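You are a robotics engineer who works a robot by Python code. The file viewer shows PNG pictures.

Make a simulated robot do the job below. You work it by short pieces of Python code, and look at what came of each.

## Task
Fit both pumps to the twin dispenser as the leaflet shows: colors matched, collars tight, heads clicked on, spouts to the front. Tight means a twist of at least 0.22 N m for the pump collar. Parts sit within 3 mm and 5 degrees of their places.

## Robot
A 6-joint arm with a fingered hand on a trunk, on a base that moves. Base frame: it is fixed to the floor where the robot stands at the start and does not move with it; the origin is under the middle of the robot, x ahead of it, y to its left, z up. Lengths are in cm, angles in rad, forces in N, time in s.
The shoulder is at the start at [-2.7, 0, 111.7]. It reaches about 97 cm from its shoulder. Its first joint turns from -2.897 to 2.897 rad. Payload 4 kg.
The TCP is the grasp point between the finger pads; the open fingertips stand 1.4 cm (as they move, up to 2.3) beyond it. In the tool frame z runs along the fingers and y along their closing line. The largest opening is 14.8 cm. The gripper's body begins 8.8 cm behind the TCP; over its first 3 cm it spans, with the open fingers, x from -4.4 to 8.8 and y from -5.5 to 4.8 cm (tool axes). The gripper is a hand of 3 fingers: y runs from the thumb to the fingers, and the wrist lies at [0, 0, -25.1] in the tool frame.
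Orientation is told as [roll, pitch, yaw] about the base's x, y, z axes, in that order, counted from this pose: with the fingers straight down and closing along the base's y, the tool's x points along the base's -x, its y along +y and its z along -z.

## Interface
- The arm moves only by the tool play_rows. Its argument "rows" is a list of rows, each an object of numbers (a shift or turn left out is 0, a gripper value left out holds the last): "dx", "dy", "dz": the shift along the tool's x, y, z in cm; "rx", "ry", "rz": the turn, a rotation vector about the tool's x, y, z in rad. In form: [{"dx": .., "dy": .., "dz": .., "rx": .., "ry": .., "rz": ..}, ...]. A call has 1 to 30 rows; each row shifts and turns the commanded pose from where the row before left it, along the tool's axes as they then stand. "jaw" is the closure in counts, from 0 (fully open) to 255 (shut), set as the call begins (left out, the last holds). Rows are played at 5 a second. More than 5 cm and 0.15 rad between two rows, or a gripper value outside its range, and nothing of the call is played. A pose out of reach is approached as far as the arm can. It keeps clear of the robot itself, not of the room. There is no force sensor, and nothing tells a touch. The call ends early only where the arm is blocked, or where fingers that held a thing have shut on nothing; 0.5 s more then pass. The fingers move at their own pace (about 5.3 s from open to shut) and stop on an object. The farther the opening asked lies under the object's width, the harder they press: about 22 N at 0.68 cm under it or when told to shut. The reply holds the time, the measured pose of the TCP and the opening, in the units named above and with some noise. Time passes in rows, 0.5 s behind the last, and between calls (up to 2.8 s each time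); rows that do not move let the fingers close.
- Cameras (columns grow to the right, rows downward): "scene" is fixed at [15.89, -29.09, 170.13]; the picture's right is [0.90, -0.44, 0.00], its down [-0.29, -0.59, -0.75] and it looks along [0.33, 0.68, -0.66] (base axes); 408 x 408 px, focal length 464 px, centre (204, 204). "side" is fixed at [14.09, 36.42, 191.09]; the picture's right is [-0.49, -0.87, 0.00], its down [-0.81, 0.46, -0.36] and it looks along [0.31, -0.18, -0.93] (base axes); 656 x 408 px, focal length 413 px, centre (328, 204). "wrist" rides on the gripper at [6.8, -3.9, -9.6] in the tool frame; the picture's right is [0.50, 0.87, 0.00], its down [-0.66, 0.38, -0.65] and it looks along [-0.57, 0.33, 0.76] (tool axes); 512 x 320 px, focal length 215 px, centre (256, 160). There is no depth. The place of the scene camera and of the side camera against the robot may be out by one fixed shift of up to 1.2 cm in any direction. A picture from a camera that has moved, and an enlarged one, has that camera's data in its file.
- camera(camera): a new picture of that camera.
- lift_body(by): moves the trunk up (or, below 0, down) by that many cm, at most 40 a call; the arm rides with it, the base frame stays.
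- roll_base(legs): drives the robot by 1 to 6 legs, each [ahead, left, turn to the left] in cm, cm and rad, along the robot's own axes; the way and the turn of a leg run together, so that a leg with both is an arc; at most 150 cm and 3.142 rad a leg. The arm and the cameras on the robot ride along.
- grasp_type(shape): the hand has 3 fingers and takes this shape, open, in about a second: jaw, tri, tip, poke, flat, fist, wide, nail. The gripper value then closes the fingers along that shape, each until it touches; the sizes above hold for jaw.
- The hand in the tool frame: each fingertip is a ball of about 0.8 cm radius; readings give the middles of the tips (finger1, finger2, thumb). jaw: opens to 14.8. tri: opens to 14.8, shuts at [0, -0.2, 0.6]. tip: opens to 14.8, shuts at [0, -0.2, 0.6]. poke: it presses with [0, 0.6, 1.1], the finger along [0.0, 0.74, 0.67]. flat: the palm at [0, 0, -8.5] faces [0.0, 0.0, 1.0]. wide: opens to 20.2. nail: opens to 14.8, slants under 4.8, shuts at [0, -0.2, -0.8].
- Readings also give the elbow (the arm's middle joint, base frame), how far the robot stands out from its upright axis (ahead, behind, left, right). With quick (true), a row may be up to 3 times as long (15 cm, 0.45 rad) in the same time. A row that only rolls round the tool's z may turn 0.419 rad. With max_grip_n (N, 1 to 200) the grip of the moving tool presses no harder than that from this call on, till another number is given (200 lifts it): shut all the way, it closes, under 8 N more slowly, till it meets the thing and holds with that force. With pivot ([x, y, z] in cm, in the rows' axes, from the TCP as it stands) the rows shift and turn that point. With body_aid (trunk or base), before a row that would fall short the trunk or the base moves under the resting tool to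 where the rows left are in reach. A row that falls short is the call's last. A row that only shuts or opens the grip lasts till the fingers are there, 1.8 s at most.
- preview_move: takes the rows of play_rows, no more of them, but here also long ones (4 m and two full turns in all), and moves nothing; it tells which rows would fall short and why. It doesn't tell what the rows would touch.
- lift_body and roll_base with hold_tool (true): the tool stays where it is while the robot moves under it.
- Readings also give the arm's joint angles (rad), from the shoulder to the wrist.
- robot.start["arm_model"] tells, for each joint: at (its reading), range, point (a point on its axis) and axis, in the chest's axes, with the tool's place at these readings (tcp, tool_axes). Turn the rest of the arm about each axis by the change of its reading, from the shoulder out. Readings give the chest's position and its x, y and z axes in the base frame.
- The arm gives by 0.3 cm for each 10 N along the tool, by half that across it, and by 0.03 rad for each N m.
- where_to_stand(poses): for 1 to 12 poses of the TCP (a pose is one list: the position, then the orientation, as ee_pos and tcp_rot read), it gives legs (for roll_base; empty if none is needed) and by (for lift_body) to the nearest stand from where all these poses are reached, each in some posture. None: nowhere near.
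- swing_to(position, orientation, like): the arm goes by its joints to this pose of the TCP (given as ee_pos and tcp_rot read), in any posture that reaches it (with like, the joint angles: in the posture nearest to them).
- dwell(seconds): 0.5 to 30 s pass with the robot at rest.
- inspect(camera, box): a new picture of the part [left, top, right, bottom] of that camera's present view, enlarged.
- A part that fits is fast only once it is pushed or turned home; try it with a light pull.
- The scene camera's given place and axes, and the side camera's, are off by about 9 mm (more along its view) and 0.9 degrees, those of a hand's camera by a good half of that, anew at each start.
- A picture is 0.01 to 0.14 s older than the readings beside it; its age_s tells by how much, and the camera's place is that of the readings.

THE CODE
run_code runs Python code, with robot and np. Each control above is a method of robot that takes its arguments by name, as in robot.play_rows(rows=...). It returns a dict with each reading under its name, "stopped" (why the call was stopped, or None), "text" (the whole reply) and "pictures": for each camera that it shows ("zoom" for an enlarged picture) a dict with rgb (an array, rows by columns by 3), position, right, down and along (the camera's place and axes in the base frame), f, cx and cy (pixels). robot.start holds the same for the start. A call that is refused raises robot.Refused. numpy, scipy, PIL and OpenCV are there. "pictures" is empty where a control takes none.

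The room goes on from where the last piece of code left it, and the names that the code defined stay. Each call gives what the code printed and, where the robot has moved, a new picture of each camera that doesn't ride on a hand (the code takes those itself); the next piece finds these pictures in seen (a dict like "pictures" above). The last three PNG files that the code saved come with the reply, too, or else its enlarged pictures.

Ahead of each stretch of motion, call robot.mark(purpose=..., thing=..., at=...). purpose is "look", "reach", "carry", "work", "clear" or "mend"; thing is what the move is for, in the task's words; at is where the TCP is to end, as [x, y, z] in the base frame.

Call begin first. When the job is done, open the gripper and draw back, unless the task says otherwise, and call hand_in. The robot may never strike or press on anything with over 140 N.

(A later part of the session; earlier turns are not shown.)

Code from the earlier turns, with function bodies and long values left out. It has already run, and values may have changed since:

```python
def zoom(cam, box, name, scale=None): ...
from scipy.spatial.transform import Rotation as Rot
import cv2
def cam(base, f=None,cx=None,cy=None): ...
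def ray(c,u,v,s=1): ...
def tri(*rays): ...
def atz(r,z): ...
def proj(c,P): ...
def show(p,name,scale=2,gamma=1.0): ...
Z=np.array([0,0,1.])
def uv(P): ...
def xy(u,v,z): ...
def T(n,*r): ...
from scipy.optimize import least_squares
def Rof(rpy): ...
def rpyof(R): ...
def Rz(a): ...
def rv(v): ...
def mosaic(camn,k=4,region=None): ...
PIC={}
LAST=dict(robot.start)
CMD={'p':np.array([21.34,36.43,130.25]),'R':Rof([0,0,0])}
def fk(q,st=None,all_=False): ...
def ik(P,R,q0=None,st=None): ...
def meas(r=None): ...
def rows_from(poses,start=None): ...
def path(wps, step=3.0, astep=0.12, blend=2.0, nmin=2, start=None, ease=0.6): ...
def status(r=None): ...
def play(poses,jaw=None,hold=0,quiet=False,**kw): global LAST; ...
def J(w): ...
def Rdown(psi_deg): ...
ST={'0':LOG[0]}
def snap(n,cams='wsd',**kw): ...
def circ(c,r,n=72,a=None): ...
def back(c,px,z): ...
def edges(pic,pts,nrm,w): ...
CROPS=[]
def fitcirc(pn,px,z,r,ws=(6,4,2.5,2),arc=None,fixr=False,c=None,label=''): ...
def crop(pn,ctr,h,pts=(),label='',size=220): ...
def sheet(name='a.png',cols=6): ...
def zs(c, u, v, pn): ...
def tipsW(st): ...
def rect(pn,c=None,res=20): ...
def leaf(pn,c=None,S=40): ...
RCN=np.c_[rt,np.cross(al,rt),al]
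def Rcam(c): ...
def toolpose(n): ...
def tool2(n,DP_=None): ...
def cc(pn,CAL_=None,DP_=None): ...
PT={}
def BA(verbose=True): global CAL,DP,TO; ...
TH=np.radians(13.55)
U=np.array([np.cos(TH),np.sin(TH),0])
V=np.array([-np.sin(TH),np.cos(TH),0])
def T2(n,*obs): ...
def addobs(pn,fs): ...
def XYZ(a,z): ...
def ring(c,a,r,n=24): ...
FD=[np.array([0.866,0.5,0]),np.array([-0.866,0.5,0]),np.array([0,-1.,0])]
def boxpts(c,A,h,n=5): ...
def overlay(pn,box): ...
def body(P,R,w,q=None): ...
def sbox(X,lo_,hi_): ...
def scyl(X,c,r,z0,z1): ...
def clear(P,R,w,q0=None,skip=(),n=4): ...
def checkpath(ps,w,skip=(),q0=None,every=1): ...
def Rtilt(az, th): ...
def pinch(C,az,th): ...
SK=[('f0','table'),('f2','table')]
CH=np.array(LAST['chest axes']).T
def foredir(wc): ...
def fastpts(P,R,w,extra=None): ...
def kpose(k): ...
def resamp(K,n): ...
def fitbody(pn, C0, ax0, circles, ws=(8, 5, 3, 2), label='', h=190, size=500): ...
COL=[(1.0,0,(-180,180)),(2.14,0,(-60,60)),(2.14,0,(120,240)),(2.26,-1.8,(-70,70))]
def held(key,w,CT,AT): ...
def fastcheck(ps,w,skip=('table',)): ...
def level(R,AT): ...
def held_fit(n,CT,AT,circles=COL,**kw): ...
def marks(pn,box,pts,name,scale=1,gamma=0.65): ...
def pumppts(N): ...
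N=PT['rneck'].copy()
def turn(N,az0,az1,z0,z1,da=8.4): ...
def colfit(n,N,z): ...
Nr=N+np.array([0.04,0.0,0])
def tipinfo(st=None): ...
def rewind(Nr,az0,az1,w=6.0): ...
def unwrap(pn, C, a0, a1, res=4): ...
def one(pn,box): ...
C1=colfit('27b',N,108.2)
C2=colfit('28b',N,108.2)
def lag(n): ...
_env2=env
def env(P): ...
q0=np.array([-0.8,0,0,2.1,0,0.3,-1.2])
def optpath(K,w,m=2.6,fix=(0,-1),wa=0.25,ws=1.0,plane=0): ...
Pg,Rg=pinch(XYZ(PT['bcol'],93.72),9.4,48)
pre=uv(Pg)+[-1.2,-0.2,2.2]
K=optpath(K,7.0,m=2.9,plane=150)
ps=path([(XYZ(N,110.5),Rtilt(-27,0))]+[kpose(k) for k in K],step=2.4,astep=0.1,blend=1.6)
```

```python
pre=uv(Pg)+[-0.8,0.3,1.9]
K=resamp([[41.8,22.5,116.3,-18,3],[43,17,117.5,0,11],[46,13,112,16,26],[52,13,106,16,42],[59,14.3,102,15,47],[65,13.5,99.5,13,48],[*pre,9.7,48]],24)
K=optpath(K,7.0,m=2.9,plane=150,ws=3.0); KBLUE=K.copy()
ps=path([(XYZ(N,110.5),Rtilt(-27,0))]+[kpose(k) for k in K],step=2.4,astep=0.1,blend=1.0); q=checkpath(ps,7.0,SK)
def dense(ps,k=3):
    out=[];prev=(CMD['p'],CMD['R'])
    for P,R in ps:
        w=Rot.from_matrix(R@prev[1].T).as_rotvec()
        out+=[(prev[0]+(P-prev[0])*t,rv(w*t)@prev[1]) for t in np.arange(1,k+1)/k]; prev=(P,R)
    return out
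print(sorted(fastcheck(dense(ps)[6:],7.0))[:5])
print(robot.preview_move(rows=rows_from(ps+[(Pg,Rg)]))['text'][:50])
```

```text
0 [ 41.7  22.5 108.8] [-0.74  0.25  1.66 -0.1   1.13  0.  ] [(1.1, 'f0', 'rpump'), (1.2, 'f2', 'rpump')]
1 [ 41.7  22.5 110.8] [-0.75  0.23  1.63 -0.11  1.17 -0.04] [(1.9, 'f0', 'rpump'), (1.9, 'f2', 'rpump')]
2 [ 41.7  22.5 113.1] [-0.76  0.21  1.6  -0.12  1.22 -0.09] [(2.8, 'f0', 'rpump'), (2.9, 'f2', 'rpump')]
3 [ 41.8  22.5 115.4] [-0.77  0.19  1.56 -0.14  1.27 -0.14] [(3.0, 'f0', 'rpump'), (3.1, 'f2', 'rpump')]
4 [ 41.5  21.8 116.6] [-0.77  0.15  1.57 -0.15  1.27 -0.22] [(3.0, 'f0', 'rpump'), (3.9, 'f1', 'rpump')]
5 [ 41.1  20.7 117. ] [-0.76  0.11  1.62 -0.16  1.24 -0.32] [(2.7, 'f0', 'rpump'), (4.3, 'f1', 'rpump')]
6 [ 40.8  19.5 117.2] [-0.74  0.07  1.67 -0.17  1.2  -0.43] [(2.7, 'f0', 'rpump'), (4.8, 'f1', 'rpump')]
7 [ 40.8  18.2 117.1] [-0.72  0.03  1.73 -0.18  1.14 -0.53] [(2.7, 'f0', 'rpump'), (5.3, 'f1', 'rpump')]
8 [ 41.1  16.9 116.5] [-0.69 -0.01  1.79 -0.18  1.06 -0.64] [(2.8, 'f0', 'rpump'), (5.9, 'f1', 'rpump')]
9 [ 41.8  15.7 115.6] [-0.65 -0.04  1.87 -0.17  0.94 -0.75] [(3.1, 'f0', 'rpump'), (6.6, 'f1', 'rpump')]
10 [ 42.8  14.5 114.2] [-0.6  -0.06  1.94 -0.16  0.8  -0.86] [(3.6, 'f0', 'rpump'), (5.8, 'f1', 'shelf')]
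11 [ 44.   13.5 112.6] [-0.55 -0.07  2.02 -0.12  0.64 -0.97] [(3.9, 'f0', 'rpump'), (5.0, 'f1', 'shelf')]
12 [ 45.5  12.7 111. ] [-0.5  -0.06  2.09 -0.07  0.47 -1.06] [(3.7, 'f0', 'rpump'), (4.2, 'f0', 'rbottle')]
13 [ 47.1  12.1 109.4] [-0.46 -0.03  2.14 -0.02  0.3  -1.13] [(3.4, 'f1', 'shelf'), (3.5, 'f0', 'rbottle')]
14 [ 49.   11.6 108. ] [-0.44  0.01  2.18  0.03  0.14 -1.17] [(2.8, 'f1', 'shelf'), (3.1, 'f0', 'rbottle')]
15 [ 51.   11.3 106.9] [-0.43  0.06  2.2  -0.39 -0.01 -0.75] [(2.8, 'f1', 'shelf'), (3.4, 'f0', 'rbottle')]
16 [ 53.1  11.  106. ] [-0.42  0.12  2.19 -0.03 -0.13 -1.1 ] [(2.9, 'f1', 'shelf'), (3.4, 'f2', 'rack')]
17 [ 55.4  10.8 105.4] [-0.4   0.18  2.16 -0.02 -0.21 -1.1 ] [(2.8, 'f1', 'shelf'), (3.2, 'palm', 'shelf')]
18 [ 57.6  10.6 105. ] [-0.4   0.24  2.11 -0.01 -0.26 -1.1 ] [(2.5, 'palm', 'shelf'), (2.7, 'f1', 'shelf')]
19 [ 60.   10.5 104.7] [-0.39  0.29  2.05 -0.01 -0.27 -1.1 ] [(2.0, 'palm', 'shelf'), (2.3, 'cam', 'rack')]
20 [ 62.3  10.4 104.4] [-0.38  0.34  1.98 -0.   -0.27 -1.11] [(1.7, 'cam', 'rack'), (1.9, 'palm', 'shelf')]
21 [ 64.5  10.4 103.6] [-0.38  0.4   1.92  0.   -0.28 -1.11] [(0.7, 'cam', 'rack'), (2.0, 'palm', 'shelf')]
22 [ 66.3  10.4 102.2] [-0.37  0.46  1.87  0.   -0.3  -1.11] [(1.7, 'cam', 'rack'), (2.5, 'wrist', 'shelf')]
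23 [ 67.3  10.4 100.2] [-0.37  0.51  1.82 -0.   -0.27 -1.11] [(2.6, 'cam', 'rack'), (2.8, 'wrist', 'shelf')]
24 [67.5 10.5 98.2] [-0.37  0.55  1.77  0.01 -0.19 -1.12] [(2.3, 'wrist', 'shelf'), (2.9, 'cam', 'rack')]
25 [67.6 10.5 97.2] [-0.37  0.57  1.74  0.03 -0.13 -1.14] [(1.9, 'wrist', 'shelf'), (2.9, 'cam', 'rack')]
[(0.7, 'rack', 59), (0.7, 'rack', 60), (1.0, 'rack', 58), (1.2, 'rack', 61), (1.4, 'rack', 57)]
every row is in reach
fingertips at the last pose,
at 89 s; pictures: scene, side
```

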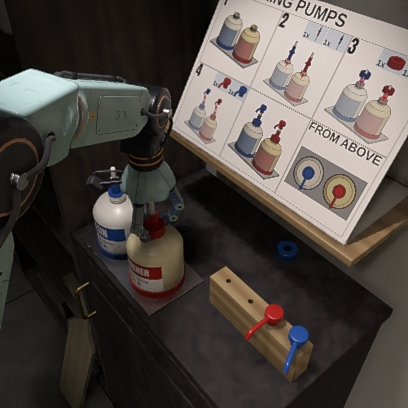

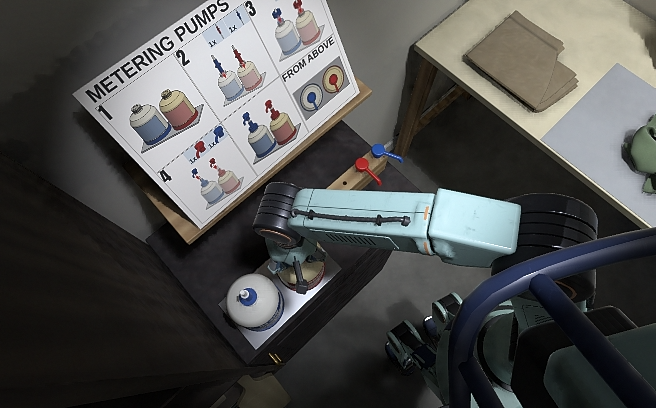

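```python
from scipy.optimize import brentq
def inplane(u,v,z,th):
    def f(az):
        R=Rtilt(az,th); return R[:,2]@foredir(xy(u,v,z)-25.1*R[:,2])[1]
    return [u,v,z,brentq(f,-15,50),th]
K=[[41.8,22.4,116.6,-18,3],[42.6,17.5,117.6,0,11],inplane(44.6,13.4,113.2,24),inplane(48.3,12.4,108.4,36),inplane(53,13.3,105.2,45),inplane(58,15.2,103,48),inplane(62.5,16.2,100.6,48.5),inplane(66.3,15.4,98.5,49),inplane(67.6,12.5,98.0,49),inplane(67.9,10.5,97.6,49)]
KBLUE=np.array(K); print(KBLUE.round(1))
ps=path([(XYZ(N,110.5),Rtilt(-27,0))]+[kpose(k) for k in K],step=2.4,astep=0.1,blend=1.5); q=checkpath(ps,7.0,SK)
print(sorted(fastcheck(dense(ps)[6:],7.0))[:5])
print('collar',min((scyl(X,PT['bcol'][:2],2.3,92,94.35)-rr).min() for X,rr in [fastpts(P,R,7.0) for P,R in dense(ps)]))
print(robot.preview_move(rows=rows_from(ps+[(Pg,Rg)]))['text'][:50])
```

```text
[[ 41.8  22.4 116.6 -18.    3. ]
 [ 42.6  17.5 117.6   0.   11. ]
 [ 44.6  13.4 113.2  24.1  24. ]
 [ 48.3  12.4 108.4  17.7  36. ]
 [ 53.   13.3 105.2  16.   45. ]
 [ 58.   15.2 103.   16.3  48. ]
 [ 62.5  16.2 100.6  16.   48.5]
 [ 66.3  15.4  98.5  14.4  49. ]
 [ 67.6  12.5  98.   11.7  49. ]
 [ 67.9  10.5  97.6   9.9  49. ]]
0 [ 41.7  22.5 108.8] [-0.74  0.25  1.66 -0.1   1.13  0.  ] [(1.1, 'f0', 'rpump'), (1.2, 'f2', 'rpump')]
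1 [ 41.7  22.5 110.8] [-0.75  0.23  1.63 -0.11  1.18 -0.04] [(1.9, 'f0', 'rpump'), (2.0, 'f1', 'rpump')]
2 [ 41.7  22.5 113.2] [-0.76  0.21  1.6  -0.12  1.22 -0.09] [(2.8, 'f0', 'rpump'), (2.9, 'f2', 'rpump')]
3 [ 41.8  22.4 115.5] [-0.77  0.18  1.56 -0.14  1.27 -0.14] [(2.9, 'f0', 'rpump'), (3.2, 'f2', 'rpump')]
4 [ 41.9  21.6 116.8] [-0.76  0.15  1.57 -0.15  1.27 -0.22] [(2.8, 'f0', 'rpump'), (4.1, 'f2', 'rpump')]
5 [ 42.2  20.2 117.1] [-0.74  0.12  1.61 -0.17  1.22 -0.33] [(2.1, 'f0', 'rpump'), (5.4, 'f1', 'rpump')]
6 [ 42.4  18.8 117.4] [-0.72  0.08  1.66 -0.18  1.17 -0.43] [(2.0, 'f0', 'rpump'), (5.7, 'f1', 'shelf')]
7 [ 42.7  17.5 117.3] [-0.69  0.04  1.71 -0.19  1.11 -0.54] [(2.1, 'f0', 'rpump'), (5.5, 'f1', 'shelf')]
8 [ 43.1  16.5 116.6] [-0.66  0.01  1.77 -0.18  1.02 -0.66] [(2.0, 'f0', 'rpump'), (5.2, 'f1', 'shelf')]
9 [ 43.5  15.7 115.6] [-0.62 -0.01  1.83 -0.15  0.92 -0.78] [(2.4, 'f0', 'rpump'), (4.9, 'f1', 'shelf')]
10 [ 43.9  14.8 114.7] [-0.58 -0.03  1.89 -0.11  0.83 -0.93] [(3.1, 'f0', 'rpump'), (4.7, 'f1', 'shelf')]
11 [ 44.3  14.  113.8] [-0.54 -0.05  1.95 -0.05  0.74 -1.09] [(4.1, 'f0', 'rpump'), (4.5, 'f1', 'shelf')]
12 [ 45.1  13.3 112.5] [-0.5  -0.05  2.    0.    0.62 -1.21] [(4.1, 'f1', 'shelf'), (4.3, 'f0', 'rpump')]
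13 [ 46.5  12.9 110.7] [-0.48 -0.03  2.07  0.01  0.46 -1.2 ] [(3.4, 'f1', 'shelf'), (3.6, 'f0', 'rpump')]
14 [ 48.   12.6 108.9] [-0.46 -0.    2.13  0.02  0.29 -1.18] [(2.9, 'f1', 'shelf'), (3.0, 'f0', 'rbottle')]
15 [ 49.8  12.7 107.4] [-0.46  0.05  2.15  0.03  0.14 -1.18] [(2.4, 'f0', 'rbottle'), (2.8, 'f1', 'shelf')]
16 [ 51.7  13.1 106.1] [-0.46  0.11  2.15  0.31  0.01 -1.45] [(2.2, 'f0', 'rbottle'), (3.1, 'f1', 'shelf')]
17 [ 53.7  13.6 104.9] [-0.46  0.17  2.13 -0.04 -0.08 -1.09] [(2.2, 'f0', 'rbottle'), (3.0, 'f2', 'rack')]
18 [ 55.8  14.4 104. ] [-0.46  0.23  2.09 -0.03 -0.12 -1.11] [(3.0, 'f0', 'rbottle'), (3.4, 'f2', 'rack')]
19 [ 57.9  15.1 103. ] [-0.46  0.3   2.03 -0.02 -0.15 -1.11] [(2.0, 'cam', 'rack'), (3.2, 'palm', 'shelf')]
20 [ 59.9  15.6 102. ] [-0.46  0.36  1.97 -0.02 -0.15 -1.11] [(0.9, 'cam', 'rack'), (3.6, 'palm', 'shelf')]
21 [ 62.   16.  100.9] [-0.46  0.42  1.9  -0.02 -0.15 -1.11] [(-0.2, 'cam', 'rack'), (3.3, 'wrist', 'shelf')]
22 [64.1 15.9 99.7] [-0.45  0.48  1.84 -0.02 -0.15 -1.11] [(0.2, 'cam', 'rack'), (2.8, 'wrist', 'shelf')]
23 [66.  15.2 98.7] [-0.44  0.53  1.78 -0.02 -0.14 -1.11] [(1.8, 'cam', 'rack'), (2.3, 'wrist', 'shelf')]
24 [67.2 13.4 98.2] [-0.41  0.55  1.75 -0.02 -0.14 -1.1 ] [(1.7, 'wrist', 'shelf'), (2.6, 'cam', 'rack')]
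25 [67.7 11.5 97.8] [-0.38  0.56  1.74 -0.02 -0.14 -1.1 ] [(1.6, 'wrist', 'shelf'), (2.8, 'fore', 'shelf')]
26 [67.9 10.5 97.6] [-0.37  0.57  1.74 -0.02 -0.15 -1.1 ] [(1.6, 'wrist', 'shelf'), (2.7, 'fore', 'shelf')]
[(-0.2, 'rack', 59), (-0.2, 'rack', 60), (-0.2, 'rack', 61), (0.1, 'rack', 58), (0.2, 'rack', 62)]
collar 0.6482141358789113
every row is in reach
fingertips at the last pose,
at 89 s; pictures: scene, side
```

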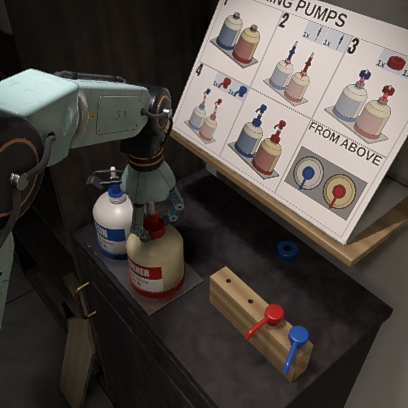

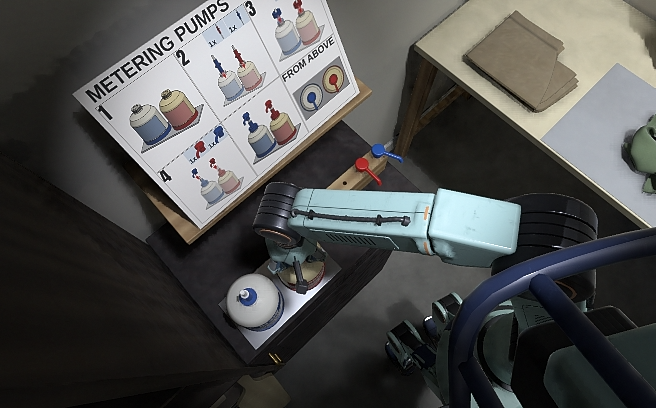

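```python
K=[[41.8,22.4,116.8,-18,3],[42.6,17.5,118,0,11],inplane(44.6,13.4,113.2,24),inplane(48.3,12.2,108.4,36),inplane(53.2,13.3,105.4,45),inplane(57.5,17.0,103.6,48),inplane(61.3,19.6,101.8,48.5),inplane(65.3,18.6,99.6,49.5),inplane(67.4,14,98.1,50),inplane(67.6,10.5,97.5,49.5)]
KBLUE=np.array(K)
ps=path([(XYZ(N,110.5),Rtilt(-27,0))]+[kpose(k) for k in K],step=2.5,astep=0.11,blend=1.5); q=checkpath(ps,7.0,SK)
print(len(ps),sorted(fastcheck(dense(ps)[6:],7.0))[:5])
print('collar',min((scyl(X,PT['bcol'][:2],2.3,92,94.35)-rr).min() for X,rr in [fastpts(P,R,7.0) for P,R in dense(ps)]))
print(robot.preview_move(rows=rows_from(ps+[(Pg,Rg)]))['text'][:50])
```

```text
0 [ 41.7  22.5 108.8] [-0.74  0.25  1.66 -0.1   1.13  0.  ] [(1.1, 'f0', 'rpump'), (1.2, 'f2', 'rpump')]
1 [ 41.7  22.5 110.8] [-0.75  0.23  1.63 -0.11  1.18 -0.04] [(1.9, 'f0', 'rpump'), (2.0, 'f1', 'rpump')]
2 [ 41.7  22.5 113.2] [-0.76  0.21  1.59 -0.12  1.23 -0.09] [(2.8, 'f0', 'rpump'), (2.9, 'f2', 'rpump')]
3 [ 41.8  22.4 115.6] [-0.77  0.18  1.56 -0.14  1.27 -0.14] [(3.0, 'f0', 'rpump'), (3.2, 'f2', 'rpump')]
4 [ 41.9  21.6 117. ] [-0.76  0.15  1.56 -0.15  1.27 -0.22] [(2.9, 'f0', 'rpump'), (4.2, 'f2', 'rpump')]
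5 [ 42.2  20.1 117.4] [-0.74  0.11  1.61 -0.17  1.23 -0.33] [(2.3, 'f0', 'rpump'), (5.6, 'f1', 'rpump')]
6 [ 42.4  18.6 117.7] [-0.72  0.07  1.65 -0.19  1.18 -0.45] [(2.4, 'f0', 'rpump'), (5.7, 'f1', 'shelf')]
7 [ 42.7  17.3 117.6] [-0.69  0.03  1.71 -0.19  1.11 -0.57] [(2.4, 'f0', 'rpump'), (5.5, 'f1', 'shelf')]
8 [ 43.2  16.3 116.6] [-0.65  0.    1.78 -0.17  1.   -0.69] [(2.2, 'f0', 'rpump'), (5.1, 'f1', 'shelf')]
9 [ 43.6  15.4 115.6] [-0.61 -0.02  1.85 -0.14  0.9  -0.83] [(2.7, 'f0', 'rpump'), (4.8, 'f1', 'shelf')]
10 [ 44.1  14.5 114.5] [-0.57 -0.04  1.91 -0.09  0.79 -0.99] [(3.4, 'f0', 'rpump'), (4.6, 'f1', 'shelf')]
11 [ 44.6  13.6 113.3] [-0.52 -0.05  1.97 -0.02  0.69 -1.16] [(4.4, 'f0', 'rpump'), (4.4, 'f1', 'shelf')]
12 [ 45.8  13.  111.7] [-0.49 -0.04  2.04  0.01  0.55 -1.21] [(3.8, 'f1', 'shelf'), (4.0, 'f0', 'rpump')]
13 [ 47.2  12.6 109.8] [-0.47 -0.02  2.1   0.01  0.37 -1.19] [(3.1, 'f1', 'shelf'), (3.6, 'f0', 'rbottle')]
14 [ 48.8  12.4 108.2] [-0.46  0.02  2.14  0.02  0.21 -1.17] [(2.7, 'f0', 'rbottle'), (2.7, 'f1', 'shelf')]
15 [ 50.8  12.8 106.9] [-0.45  0.08  2.15  0.05  0.08 -1.19] [(2.5, 'f0', 'rbottle'), (2.8, 'f1', 'shelf')]
16 [ 52.8  13.3 105.7] [-0.46  0.14  2.14 -0.11 -0.03 -1.02] [(2.3, 'f0', 'rbottle'), (3.0, 'f1', 'shelf')]
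17 [ 54.6  14.5 104.8] [-0.47  0.2   2.11 -0.03 -0.09 -1.11] [(2.3, 'f0', 'rbottle'), (3.2, 'f1', 'shelf')]
18 [ 56.4  16.  104.1] [-0.48  0.25  2.06 -0.02 -0.12 -1.12] [(2.8, 'f0', 'rbottle'), (2.9, 'palm', 'shelf')]
19 [ 58.2  17.4 103.3] [-0.5   0.31  2.01 -0.02 -0.13 -1.12] [(2.5, 'cam', 'rack'), (2.9, 'palm', 'shelf')]
20 [ 60.   18.7 102.4] [-0.51  0.37  1.94 -0.02 -0.13 -1.12] [(2.2, 'cam', 'rack'), (2.9, 'cam', 'rbottle')]
21 [ 61.9  19.4 101.4] [-0.51  0.43  1.87 -0.02 -0.13 -1.12] [(2.4, 'cam', 'rack'), (2.7, 'wrist', 'shelf')]
22 [ 64.   18.9 100.3] [-0.5   0.48  1.82 -0.02 -0.14 -1.11] [(2.3, 'cam', 'rack'), (2.3, 'wrist', 'shelf')]
23 [65.6 17.8 99.4] [-0.47  0.52  1.77 -0.02 -0.14 -1.11] [(2.3, 'wrist', 'shelf'), (2.4, 'cam', 'rack')]
24 [66.6 15.7 98.7] [-0.44  0.54  1.76 -0.02 -0.16 -1.11] [(2.1, 'wrist', 'shelf'), (2.6, 'cam', 'rack')]
25 [67.3 13.6 98.1] [-0.41  0.56  1.75 -0.02 -0.17 -1.1 ] [(2.0, 'wrist', 'shelf'), (2.8, 'cam', 'rack')]
26 [67.5 11.6 97.7] [-0.38  0.56  1.75 -0.02 -0.17 -1.1 ] [(2.1, 'wrist', 'shelf'), (2.9, 'cam', 'rack')]
27 [67.6 10.5 97.5] [-0.37  0.56  1.76 -0.02 -0.17 -1.1 ] [(2.2, 'wrist', 'shelf'), (3.0, 'cam', 'rack')]
28 [(2.0, 'shelf', 70), (2.1, 'shelf', 68), (2.1, 'shelf', 69), (2.1, 'shelf', 71), (2.1, 'shelf', 72)]
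collar 0.5122484725516763
every row is in reach
fingertips at the last pose,
at 89 s; pictures: scene, side
```

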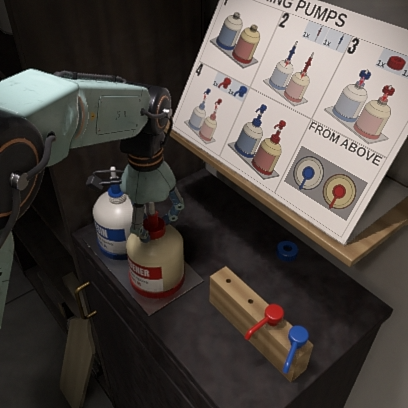

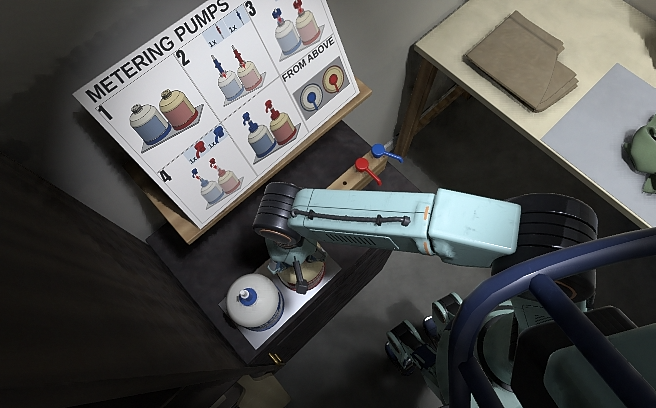

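```python
K[-2]=inplane(67.4,14,98.6,51); K[-1]=inplane(67.7,10.4,97.9,50.5); KBLUE=np.array(K)
ps=path([(XYZ(N,110.5),Rtilt(-27,0))]+[kpose(k) for k in K],step=2.45,astep=0.11,blend=1.5)
w_=sorted(fastcheck(dense(ps)[6:],7.0))[:2]; print(len(ps),w_); assert w_[0][0]>=1.9 and len(ps)<=30
robot.mark(purpose='clear',thing='red collar',at=XYZ(N,116.8).round(1).tolist())
r=play([],jaw=J(7.0),hold=1); snap(29,'ws'); lag(29); colfit(29,N,108.2); CROPS.clear()
robot.mark(purpose='reach',thing='blue collar',at=Pg.round(1).tolist())
r=play(ps)
snap(30)
C,a,e=fitbody('w30',PT['bcol'],Z,COL); print(C,a,e,PT['bcol']); CROPS.clear()
show(PIC['w30'],'a.png',0.5,0.7)
show(PIC['s30']['rgb'][550:1300,350:1350],'b.png',1,0.7)
show(PIC['d30']['rgb'][400:1300,800:1700],'c.png',1,0.7)
```

```text
28 [(2.2, 'rack', 55), (2.2, 'rack', 56)]
t 90.6 stopped None pos [ 35.26  31.61 107.66] uv [ 41.68  22.47 107.66] err [ 0.01 -0.07 -0.04] roterr [ 0.0013 -0.0029  0.0027] w 7.12
  tips [[3.88, 2.33, 0.5], [-3.55, 2.34, 0.59], [0.05, -4.32, 0.68]] q [-0.74, 0.26, 0.0, 1.684, -0.105, 1.094, 0.019] chest [-5.74, -0.09, 112.13] base [-0.09, 0.08, -0.006]
29 cam [0.0027 0.0007 0.003 ] read [ 0.0013 -0.0029  0.0027] dq [-0.0006  0.0029  0.     -0.0006  0.0014 -0.0037 -0.0039]
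29 collar [ 35.19  31.7  108.33] [-0.004 -0.002  1.   ] 0.45 tcp [ 35.28  31.58 107.68] tool [ 0.15  0.02 -0.64]
t 96.6 stopped None pos [63.6  26.02 98.15] uv [67.93 10.39 98.15] err [0.22 0.05 0.25] roterr [-0.0033 -0.0022  0.0006] w 7.0
  tips [[3.7, 2.25, 0.5], [-3.62, 2.16, 0.52], [0.05, -4.32, 0.68]] q [-0.37, 0.559, 0.0, 1.758, 0.016, -0.187, -1.129] chest [-5.74, -0.08, 112.13] base [-0.09, 0.08, -0.006]
[63.42448384 25.65926714 94.37017117] [0.00435436 0.00192966 0.99998866] 0.18618625438854172 [63.48145511 25.71652502 94.35407747]
at 97 s; pictures: scene, side, a.png, b.png, c.png
```

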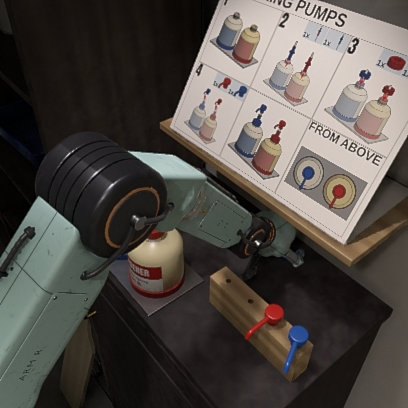

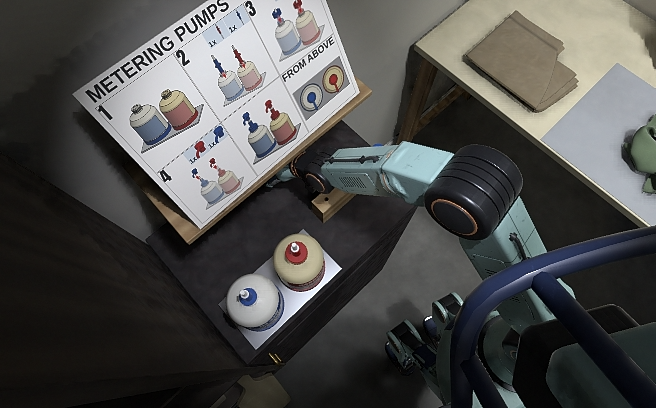

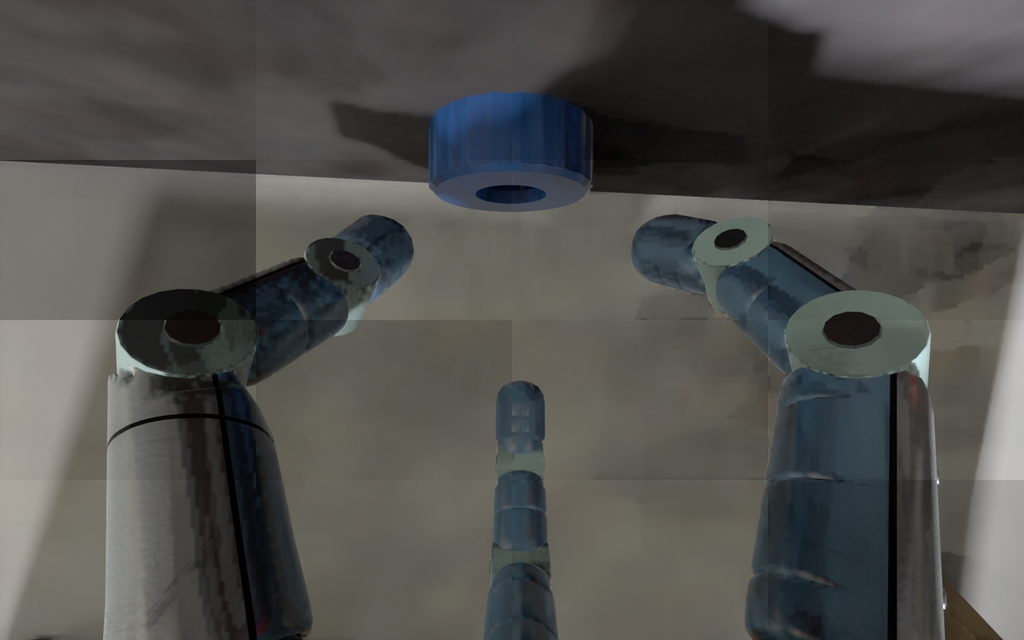

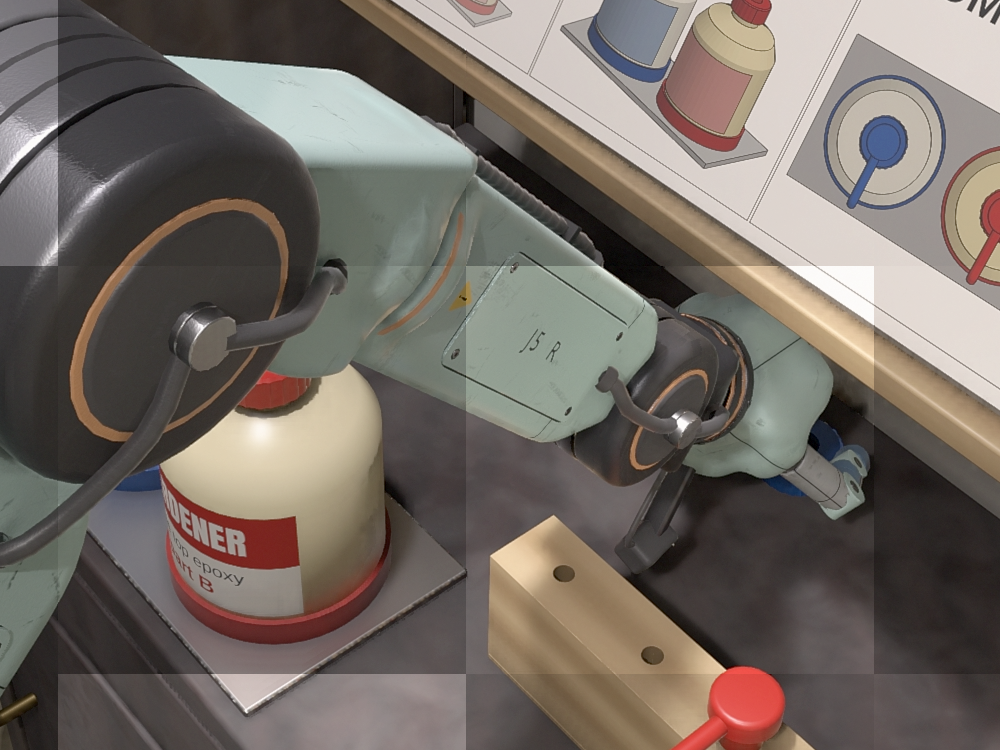

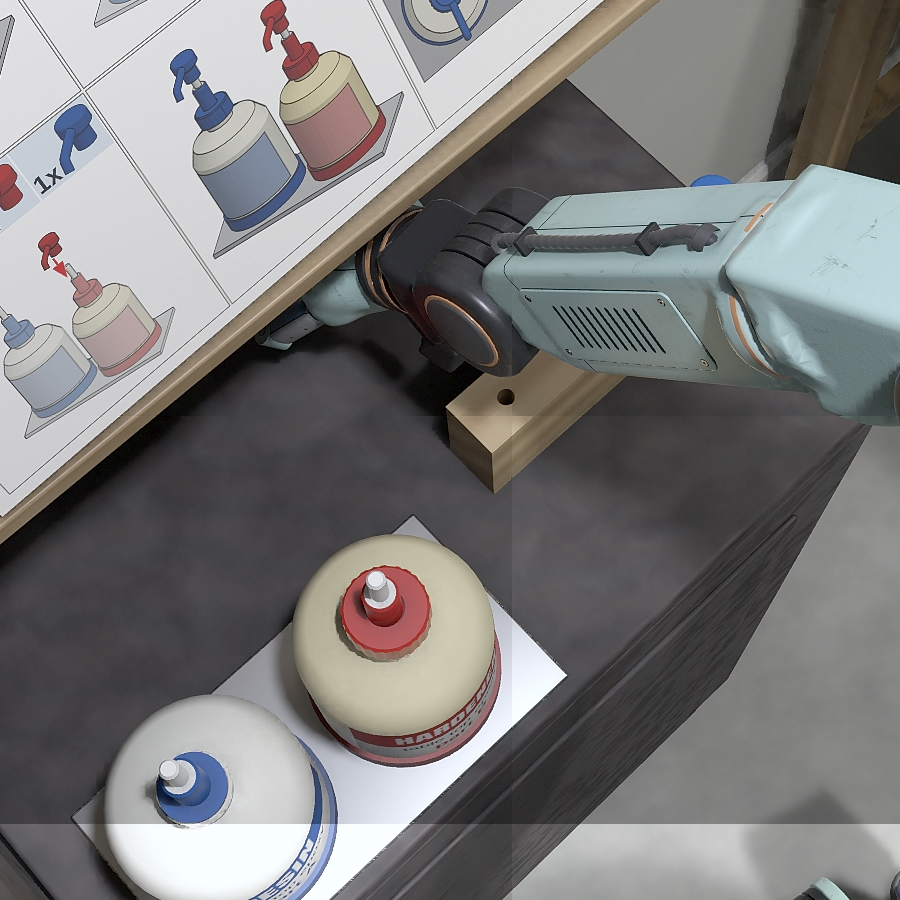

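```python
PIN=-FD[1]*1.62+Z*0.56
Pg,Rg=pinch(XYZ((PT['bcol']+C)/2,93.72),9.6,48)
Pg=Pg-np.array([0.06,0,0.03])
r=play(path([(Pg+1.2*Z-0.1*U,Rtilt(9.6,49.2)),(Pg,Rg)],step=1.3,blend=0.5),jaw=J(6.4))
print(tipsW(LAST))
r=play([],jaw=J(4.0),hold=2,max_grip_n=6.5)
snap(31,'w')
print(tipsW(LAST))
p_,R_=tool2('31'); 
COL2=[(1.0,0,(-180,180)),(2.14,0,(-60,60)),(2.14,0,(120,240)),(2.26,-1.8,(-80,80)),(2.27,-0.14,(-80,80))]
marks('w31',(600,300,1500,950),[circ(PT['bcol'],1.0,20),circ(PT['bcol']-1.8*Z,2.27,30)],'a.png')
```

```text
t 97.7 stopped None pos [64.04 26.06 95.36] uv [68.36 10.33 95.36] err [0.03 0.11 0.09] roterr [-0.0011 -0.0037  0.0079] w 6.19
  tips [[3.42, 1.96, 0.67], [-3.36, 2.0, 0.65], [0.01, -3.89, 0.61]] q [-0.363, 0.616, 0.0, 1.712, -0.005, -0.157, -1.114] chest [-5.74, -0.1, 112.13] base [-0.09, 0.08, -0.006]
[[61.92385281 28.84868165 93.42814191]
 [66.85000332 27.35128261 97.83963114]
 [64.6112381  22.63368827 93.50571444]]
t 98.8 stopped None pos [64.02 26.03 95.31] uv [68.34 10.31 95.31] err [0.01 0.08 0.04] roterr [-0.0008 -0.0027  0.0059] w 4.83
  tips [[2.66, 1.78, 0.56], [-1.96, 1.17, 0.38], [0.01, -3.28, 0.48]] q [-0.363, 0.616, 0.0, 1.712, -0.01, -0.157, -1.108] chest [-5.74, -0.09, 112.13] base [-0.09, 0.08, -0.006]
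[[62.3935377  28.45133722 93.87844614]
 [65.66249052 26.78287773 96.75578699]
 [64.46977485 23.13068512 93.76708853]]
at 99 s; pictures: scene, side, a.png
```

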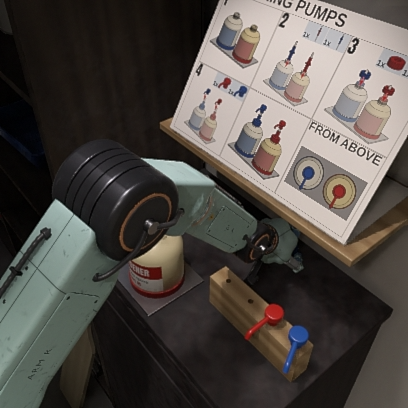

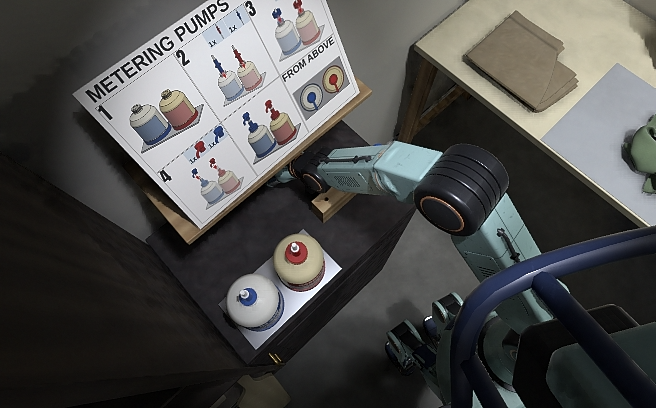

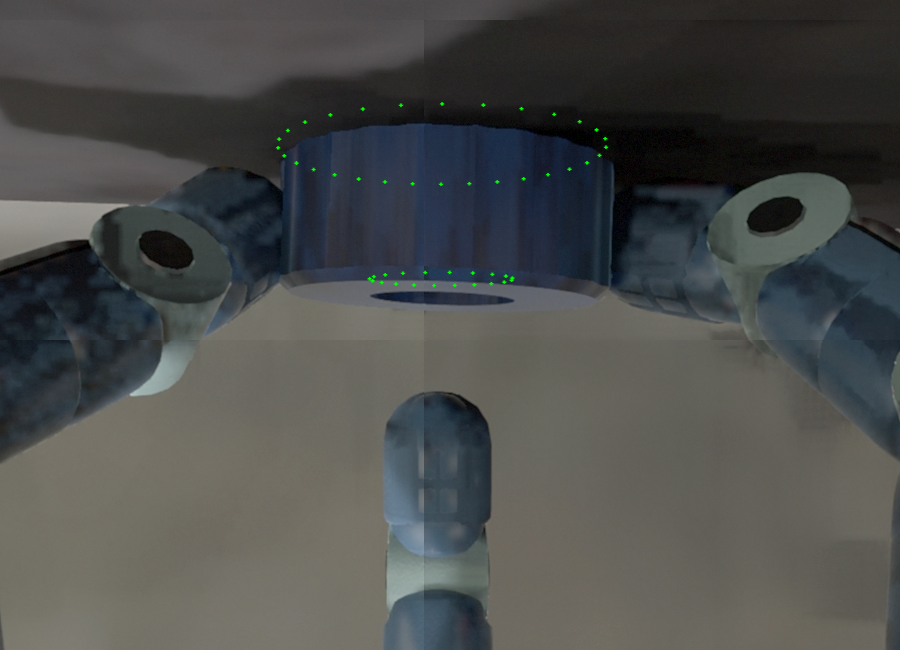

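```python
C,a,e=fitbody('w31',PT['bcol']+0.27*Z+0.03*V,Z,COL2,ws=(5,3,2)); p_,R_=tool2('31'); CT=R_.T@(C-p_); AT=R_.T@a; print(C,a,e,CT,AT); sheet('a.png')
held('bc',4.6,CT,AT)
SH=np.array(LAST['chest position'])+CH@np.array([3,0,0.]); SH=SH+(p_-fk(LAST['joint angles'])[0]); print(p_-fk(LAST['joint angles'])[0],LAST['chest axes'])
Re=Rtilt(58,48); Pe=XYZ(PT['bneck'],117.3)-Re@CT
K1=[inplane(67.7,10.8,97.3,49.5),inplane(67.4,14,98.3,50),inplane(65.3,18.6,99.6,49.5),inplane(61.3,19.6,101.8,48.5),inplane(57.5,17.0,103.6,48),inplane(53.2,13.6,105.6,45),inplane(48.3,12.8,108.8,38)]
K2=resamp([K1[-2],K1[-1],[44,14,116,27,35],[42.5,22,121,40,40],[*uv(Pe),58,48]],11); K2[0]=K1[-2]; K2[1]=K1[-1]
K2=optpath(K2,'bc',m=3.2,fix=(0,1,-1),wa=0.3); print(K2.round(1))
Rl=level(Re,AT); Pl=XYZ(PT['bneck'],116.0)-Rl@CT
ps=path([kpose(k) for k in K1+list(K2[2:])]+[(Pl,Rl)],step=2.5,astep=0.11,blend=1.4)
q=LAST['joint angles']; o=fastcheck(ps,'bc')
for i,(P,R) in enumerate(ps): q,_=ik(P,R,q); print(i,uv(P).round(1),q.round(2)[[0,1,3,4,5,6]],o[i])
print(sorted(fastcheck(dense(ps)[:-9],'bc'))[:4])
print(robot.preview_move(rows=rows_from(ps[:30]))['text'][:80])
```

```text
[63.46093836 25.72578109 94.62613021] [-0.00840503 -0.03995067  0.9991663 ] 0.2032607276550037 [ 0.83797143 -0.4569607  -0.03092459] [-0.64765645  0.3336443  -0.68499825]
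[ 0.10501348  0.0404998  -0.09686937] [[0.9901, 0.0, -0.1403], [0.0, 1.0, 0.0], [0.1403, 0.0, 0.9901]]
[[ 53.2  13.6 105.6  16.4  45. ]
 [ 48.3  12.8 108.8  18.   38. ]
 [ 45.   13.1 111.7  20.8  34.3]
 [ 42.9  14.3 114.4  24.3  32.9]
 [ 41.6  16.1 116.7  28.4  33.1]
 [ 41.   18.5 118.5  32.9  34.4]
 [ 40.7  21.4 119.6  37.7  36.5]
 [ 40.8  24.7 119.9  42.6  39. ]
 [ 41.2  28.3 119.7  47.7  41.9]
 [ 41.6  32.1 119.   52.8  44.9]
 [ 42.   36.1 118.   58.   48. ]]
0 [68.  10.5 96.3] [-0.37  0.6   1.73  0.   -0.16 -1.12] (2.4, 'shelf', 0)
1 [67.6 11.8 97.6] [-0.39  0.57  1.74 -0.   -0.17 -1.12] (2.1, 'shelf', 1)
2 [67.2 14.1 98.3] [-0.42  0.56  1.74 -0.   -0.16 -1.12] (1.9, 'shelf', 2)
3 [66.4 16.3 99. ] [-0.45  0.54  1.76 -0.   -0.15 -1.12] (2.2, 'shelf', 3)
4 [65.2 18.3 99.6] [-0.48  0.52  1.78 -0.   -0.14 -1.13] (2.3, 'shelf', 4)
5 [ 63.3  19.1 100.7] [-0.5   0.47  1.83 -0.01 -0.13 -1.13] (2.3, 'rack', 5)
6 [ 61.2  19.3 101.8] [-0.52  0.41  1.89 -0.   -0.13 -1.14] (2.4, 'rack', 6)
7 [ 59.3  18.2 102.8] [-0.51  0.35  1.96 -0.   -0.13 -1.14] (2.2, 'rack', 7)
8 [ 57.4  16.9 103.6] [-0.5   0.29  2.03 -0.   -0.13 -1.14] (2.8, 'rack', 8)
9 [ 55.6  15.5 104.5] [-0.48  0.23  2.08  0.   -0.1  -1.14] (2.8, 'rbottle', 9)
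10 [ 53.7  14.1 105.4] [-0.47  0.17  2.12 -0.   -0.07 -1.13] (2.5, 'rbottle', 10)
11 [ 51.8  13.4 106.5] [-0.46  0.11  2.15  0.06  0.01 -1.2 ] (2.7, 'rbottle', 11)
12 [ 49.7  13.  107.9] [-0.47  0.04  2.16  0.01  0.12 -1.16] (2.8, 'shelf', 12)
13 [ 47.7  12.9 109.3] [-0.48 -0.02  2.16  0.01  0.22 -1.16] (3.5, 'shelf', 13)
14 [ 45.9  13.  111. ] [-0.49 -0.07  2.15  0.01  0.32 -1.18] (4.1, 'rpump', 14)
15 [ 44.3  13.5 112.7] [-0.51 -0.12  2.14  0.02  0.41 -1.2 ] (4.7, 'rpump', 15)
16 [ 42.9  14.5 114.5] [-0.53 -0.16  2.13  0.03  0.49 -1.23] (4.6, 'rpump', 16)
17 [ 41.9  15.8 116.3] [-0.57 -0.19  2.11  0.05  0.54 -1.26] (4.1, 'rpump', 17)
18 [ 41.2  17.6 117.8] [-0.6  -0.21  2.09  0.07  0.57 -1.3 ] (3.3, 'rpump', 18)
19 [ 40.9  19.8 118.9] [-0.64 -0.21  2.07  0.1   0.57 -1.35] (2.8, 'rpump', 19)
20 [ 40.8  22.1 119.6] [-0.68 -0.2   2.05  0.14  0.56 -1.41] (3.2, 'rpump', 20)
21 [ 40.9  24.6 119.8] [-0.71 -0.18  2.04  0.19  0.53 -1.48] (3.6, 'rpump', 21)
22 [ 41.   27.  119.8] [-0.74 -0.15  2.03  0.27  0.49 -1.58] (3.9, 'rpump', 22)
23 [ 41.3  29.5 119.5] [-0.76 -0.11  2.01  0.36  0.45 -1.69] (4.6, 'rpump', 23)
24 [ 41.6  31.9 119. ] [-0.78 -0.07  2.    0.47  0.42 -1.82] (3.2, 'bpump', 24)
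25 [ 41.8  34.3 118.5] [-0.8  -0.02  1.98  0.61  0.39 -1.98] (2.3, 'bpump', 25)
26 [ 42.   35.9 117.6] [-0.82  0.02  1.98  0.69  0.37 -2.08] (1.5, 'bpump', 26)
27 [ 42.   36.1 116.7] [-0.83  0.03  1.98  0.66  0.34 -2.07] (0.7, 'bpump', 27)
[(1.9, 'shelf', 8), (2.0, 'shelf', 7), (2.0, 'shelf', 9), (2.0, 'shelf', 10)]
every row is in reach
fingertips at the last pose, as now bent (base frame): [[2
at 99 s; pictures: scene, side, a.png
```

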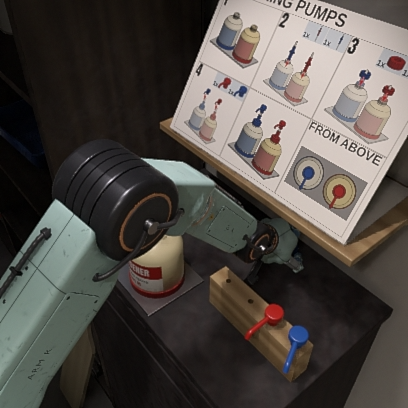

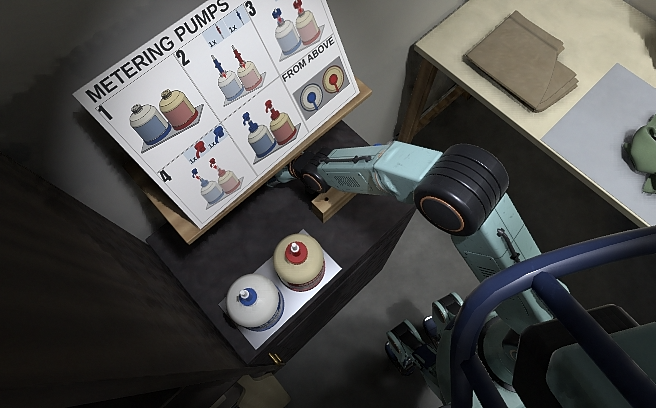

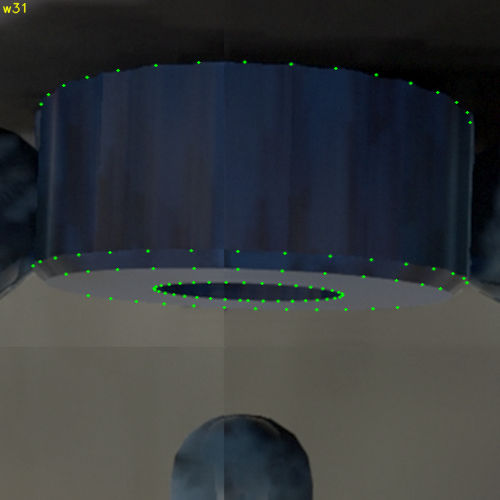

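```python
Pl=XYZ(PT['bneck'],116.4)-Rl@CT
ps=path([kpose(k) for k in K1+list(K2[2:])]+[(Pl,Rl)],step=2.35,astep=0.11,blend=1.4); assert len(ps)<=30
robot.mark(purpose='carry',thing='blue collar',at=(Pl-7.3*Z).round(1).tolist())
r=play(ps)
snap(32)
CT2,AT2=held_fit('32',CT,AT,COL2); CROPS.clear()
p_,R_=tool2('32'); pts=pumppts(PT['bneck'])+[circ(p_+R_@CT2,1.0,24)]
marks('w32',(600,0,1500,900),pts,'a.png')
marks('s32',(250,450,750,950),pts,'b.png',1.4)
marks('d32',(800,1030,1200,1360),pts,'c.png',2)
```

```text
t 105.4 stopped None pos [ 32.29  45.1  116.88] uv [ 41.96  36.28 116.88] err [-0.11  0.13 -0.19] roterr [0.0002 0.0007 0.007 ] w 4.72
  tips [[2.69, 1.74, 0.52], [-1.96, 1.17, 0.38], [0.02, -3.24, 0.6]] q [-0.834, 0.023, 0.0, 1.981, 0.648, 0.351, -2.063] chest [-5.74, -0.09, 112.13] base [-0.09, 0.08, -0.006]
32 [ 31.82  43.85 116.33] [0.036 0.044 0.998] 0.75 tool [ 1.2  -0.62 -0.54] [-0.687  0.335 -0.645]
at 105 s; pictures: scene, side, a.png, b.png, c.png
```

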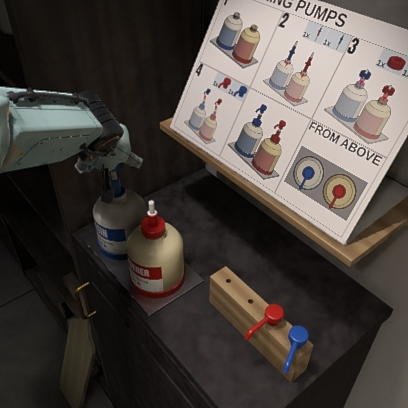

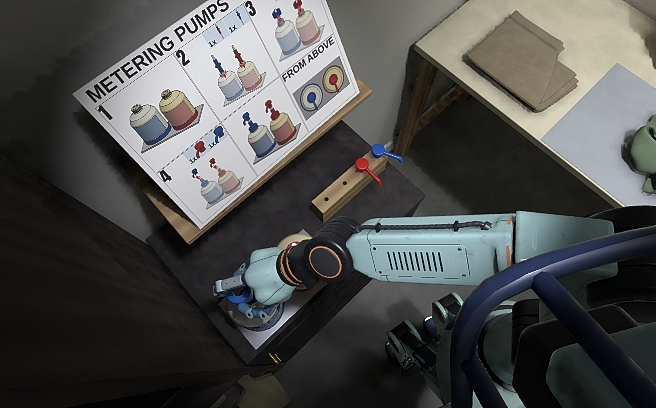

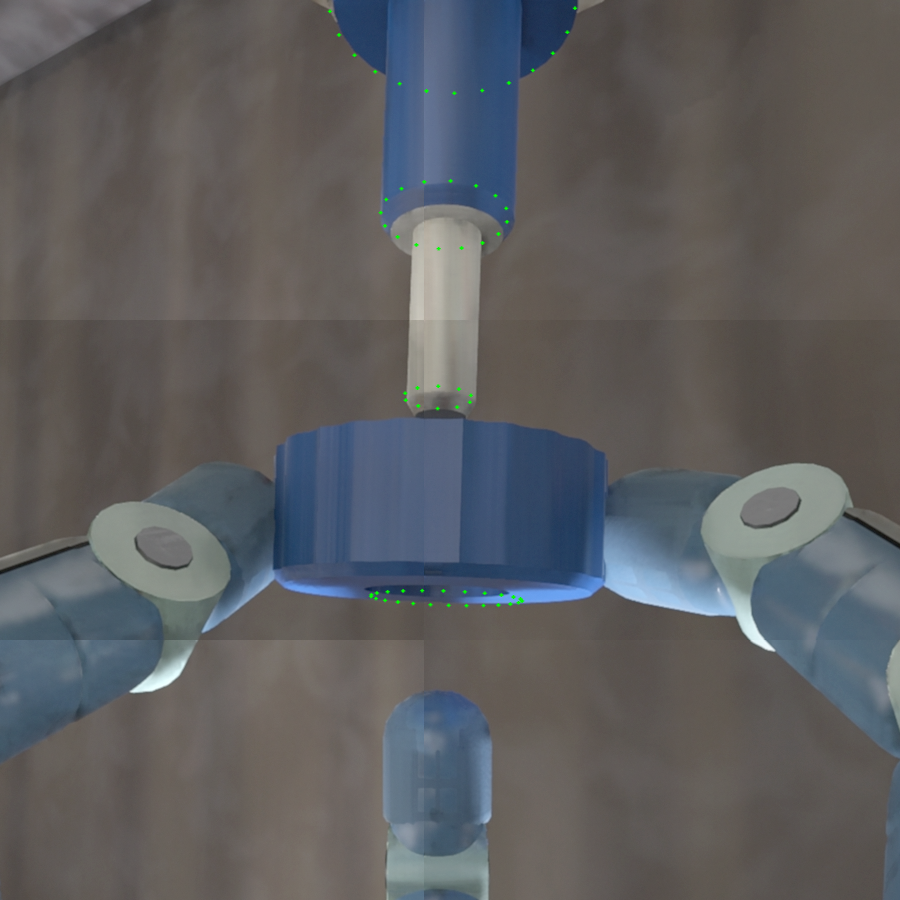

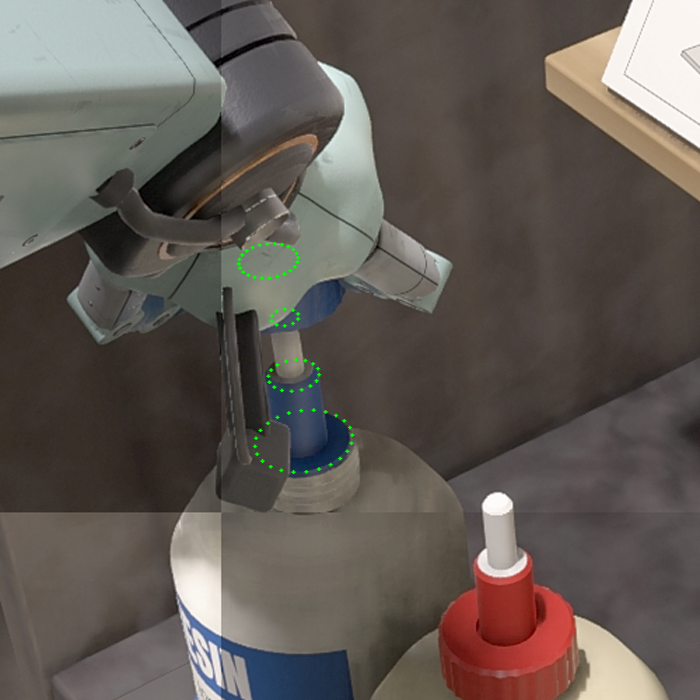

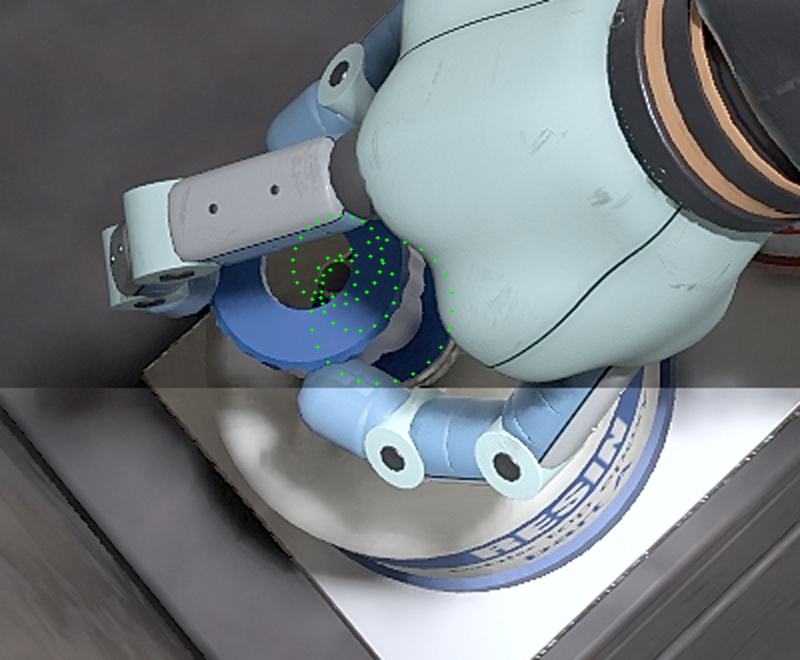

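```python
c=cc('d32'); o=fitcirc('d32',(800+306/2,1030+264/2),116.2,1.0,arc=(-150,40),fixr=True,c=c,ws=(3,2,2)); print(back(c,o[0],116.2),o[3]); CROPS.clear()
C0=T2('hole',('d32',*o[0]),('w32',1037,591))
C,a,e=fitbody('w32',C0,R_@AT,COL2,ws=(3,3,2,2)); print(C,a,e,R_.T@(C-p_),R_.T@a); sheet('a.png')
S=T2('stem',('w32',1041,415),('d30',800+169,400+769)); print(PT['bneck'])
S2=T2('body top',('w32',1047,233),('d30',800+177,400+777))
```

```text
[[ 32.11078655  44.52639976 116.2       ]] 0.16661472762288707
hole [ 32.15  44.53 116.15] uv [ 41.69  35.76 116.15] [0.02, 0.02]
[ 32.13529966  44.41262128 116.17517797] [0.00029476 0.01852318 0.99982839] 0.22758284830481068 [ 0.86395952 -0.56258679  0.03744764] [-0.65478718  0.34553037 -0.6722072 ]
stem [ 32.1   44.29 113.71] uv [ 41.58  35.54 113.71] [0.02, 0.02]
[ 32.18860353  44.32834413 107.46959572]
body top [ 32.17  44.41 111.04] uv [ 41.68  35.64 111.04] [0.0, 0.0]
at 105 s; pictures: a.png
```

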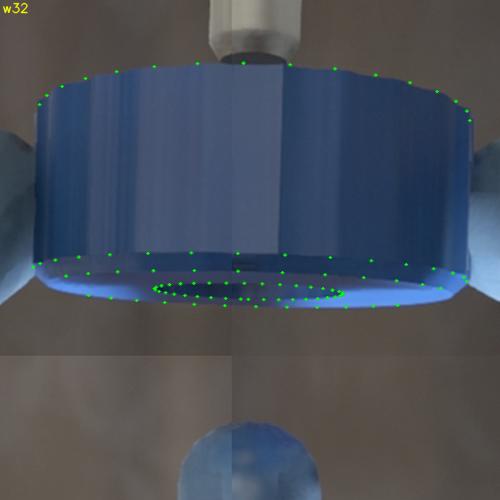

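```python
CT=R_.T@(np.array([32.14,44.48,116.16])-p_); AT=R_.T@a
NB=np.array([32.16,44.33,107.47])
Rl=level(Rl,AT); Pe=XYZ(NB,112.0)-Rl@CT+np.array([0.03,-0.03,0])
r=play(path([(XYZ(Pe,CMD['p'][2]-0.8),Rl),(Pe,Rl)],step=1.3,blend=0.4))
snap(33,'wd')
p_,R_=tool2('33'); print(p_+R_@CT)
pts=pumppts(NB)+[circ(p_+R_@CT,1.0,24)]
marks('w33',(700,150,1400,1000),pts,'a.png')
marks('d33',(890,1090,1070,1260),[circ(p_+R_@CT,1.0,24)],'c.png',4)
```

```text
t 106.7 stopped None pos [ 32.24  44.74 112.58] uv [ 41.82  35.94 112.58] err [-0.08 -0.15 -0.22] roterr [-0.0008  0.0029  0.0073] w 4.72
  tips [[2.74, 1.76, 0.47], [-1.96, 1.17, 0.38], [0.08, -3.28, 0.63]] q [-0.813, 0.07, 0.0, 2.068, 1.044, 0.272, -2.478] chest [-5.73, -0.09, 112.13] base [-0.09, 0.08, -0.006]
[ 32.07687662  44.18554707 111.79672563]
at 107 s; pictures: scene, side, a.png, c.png
```

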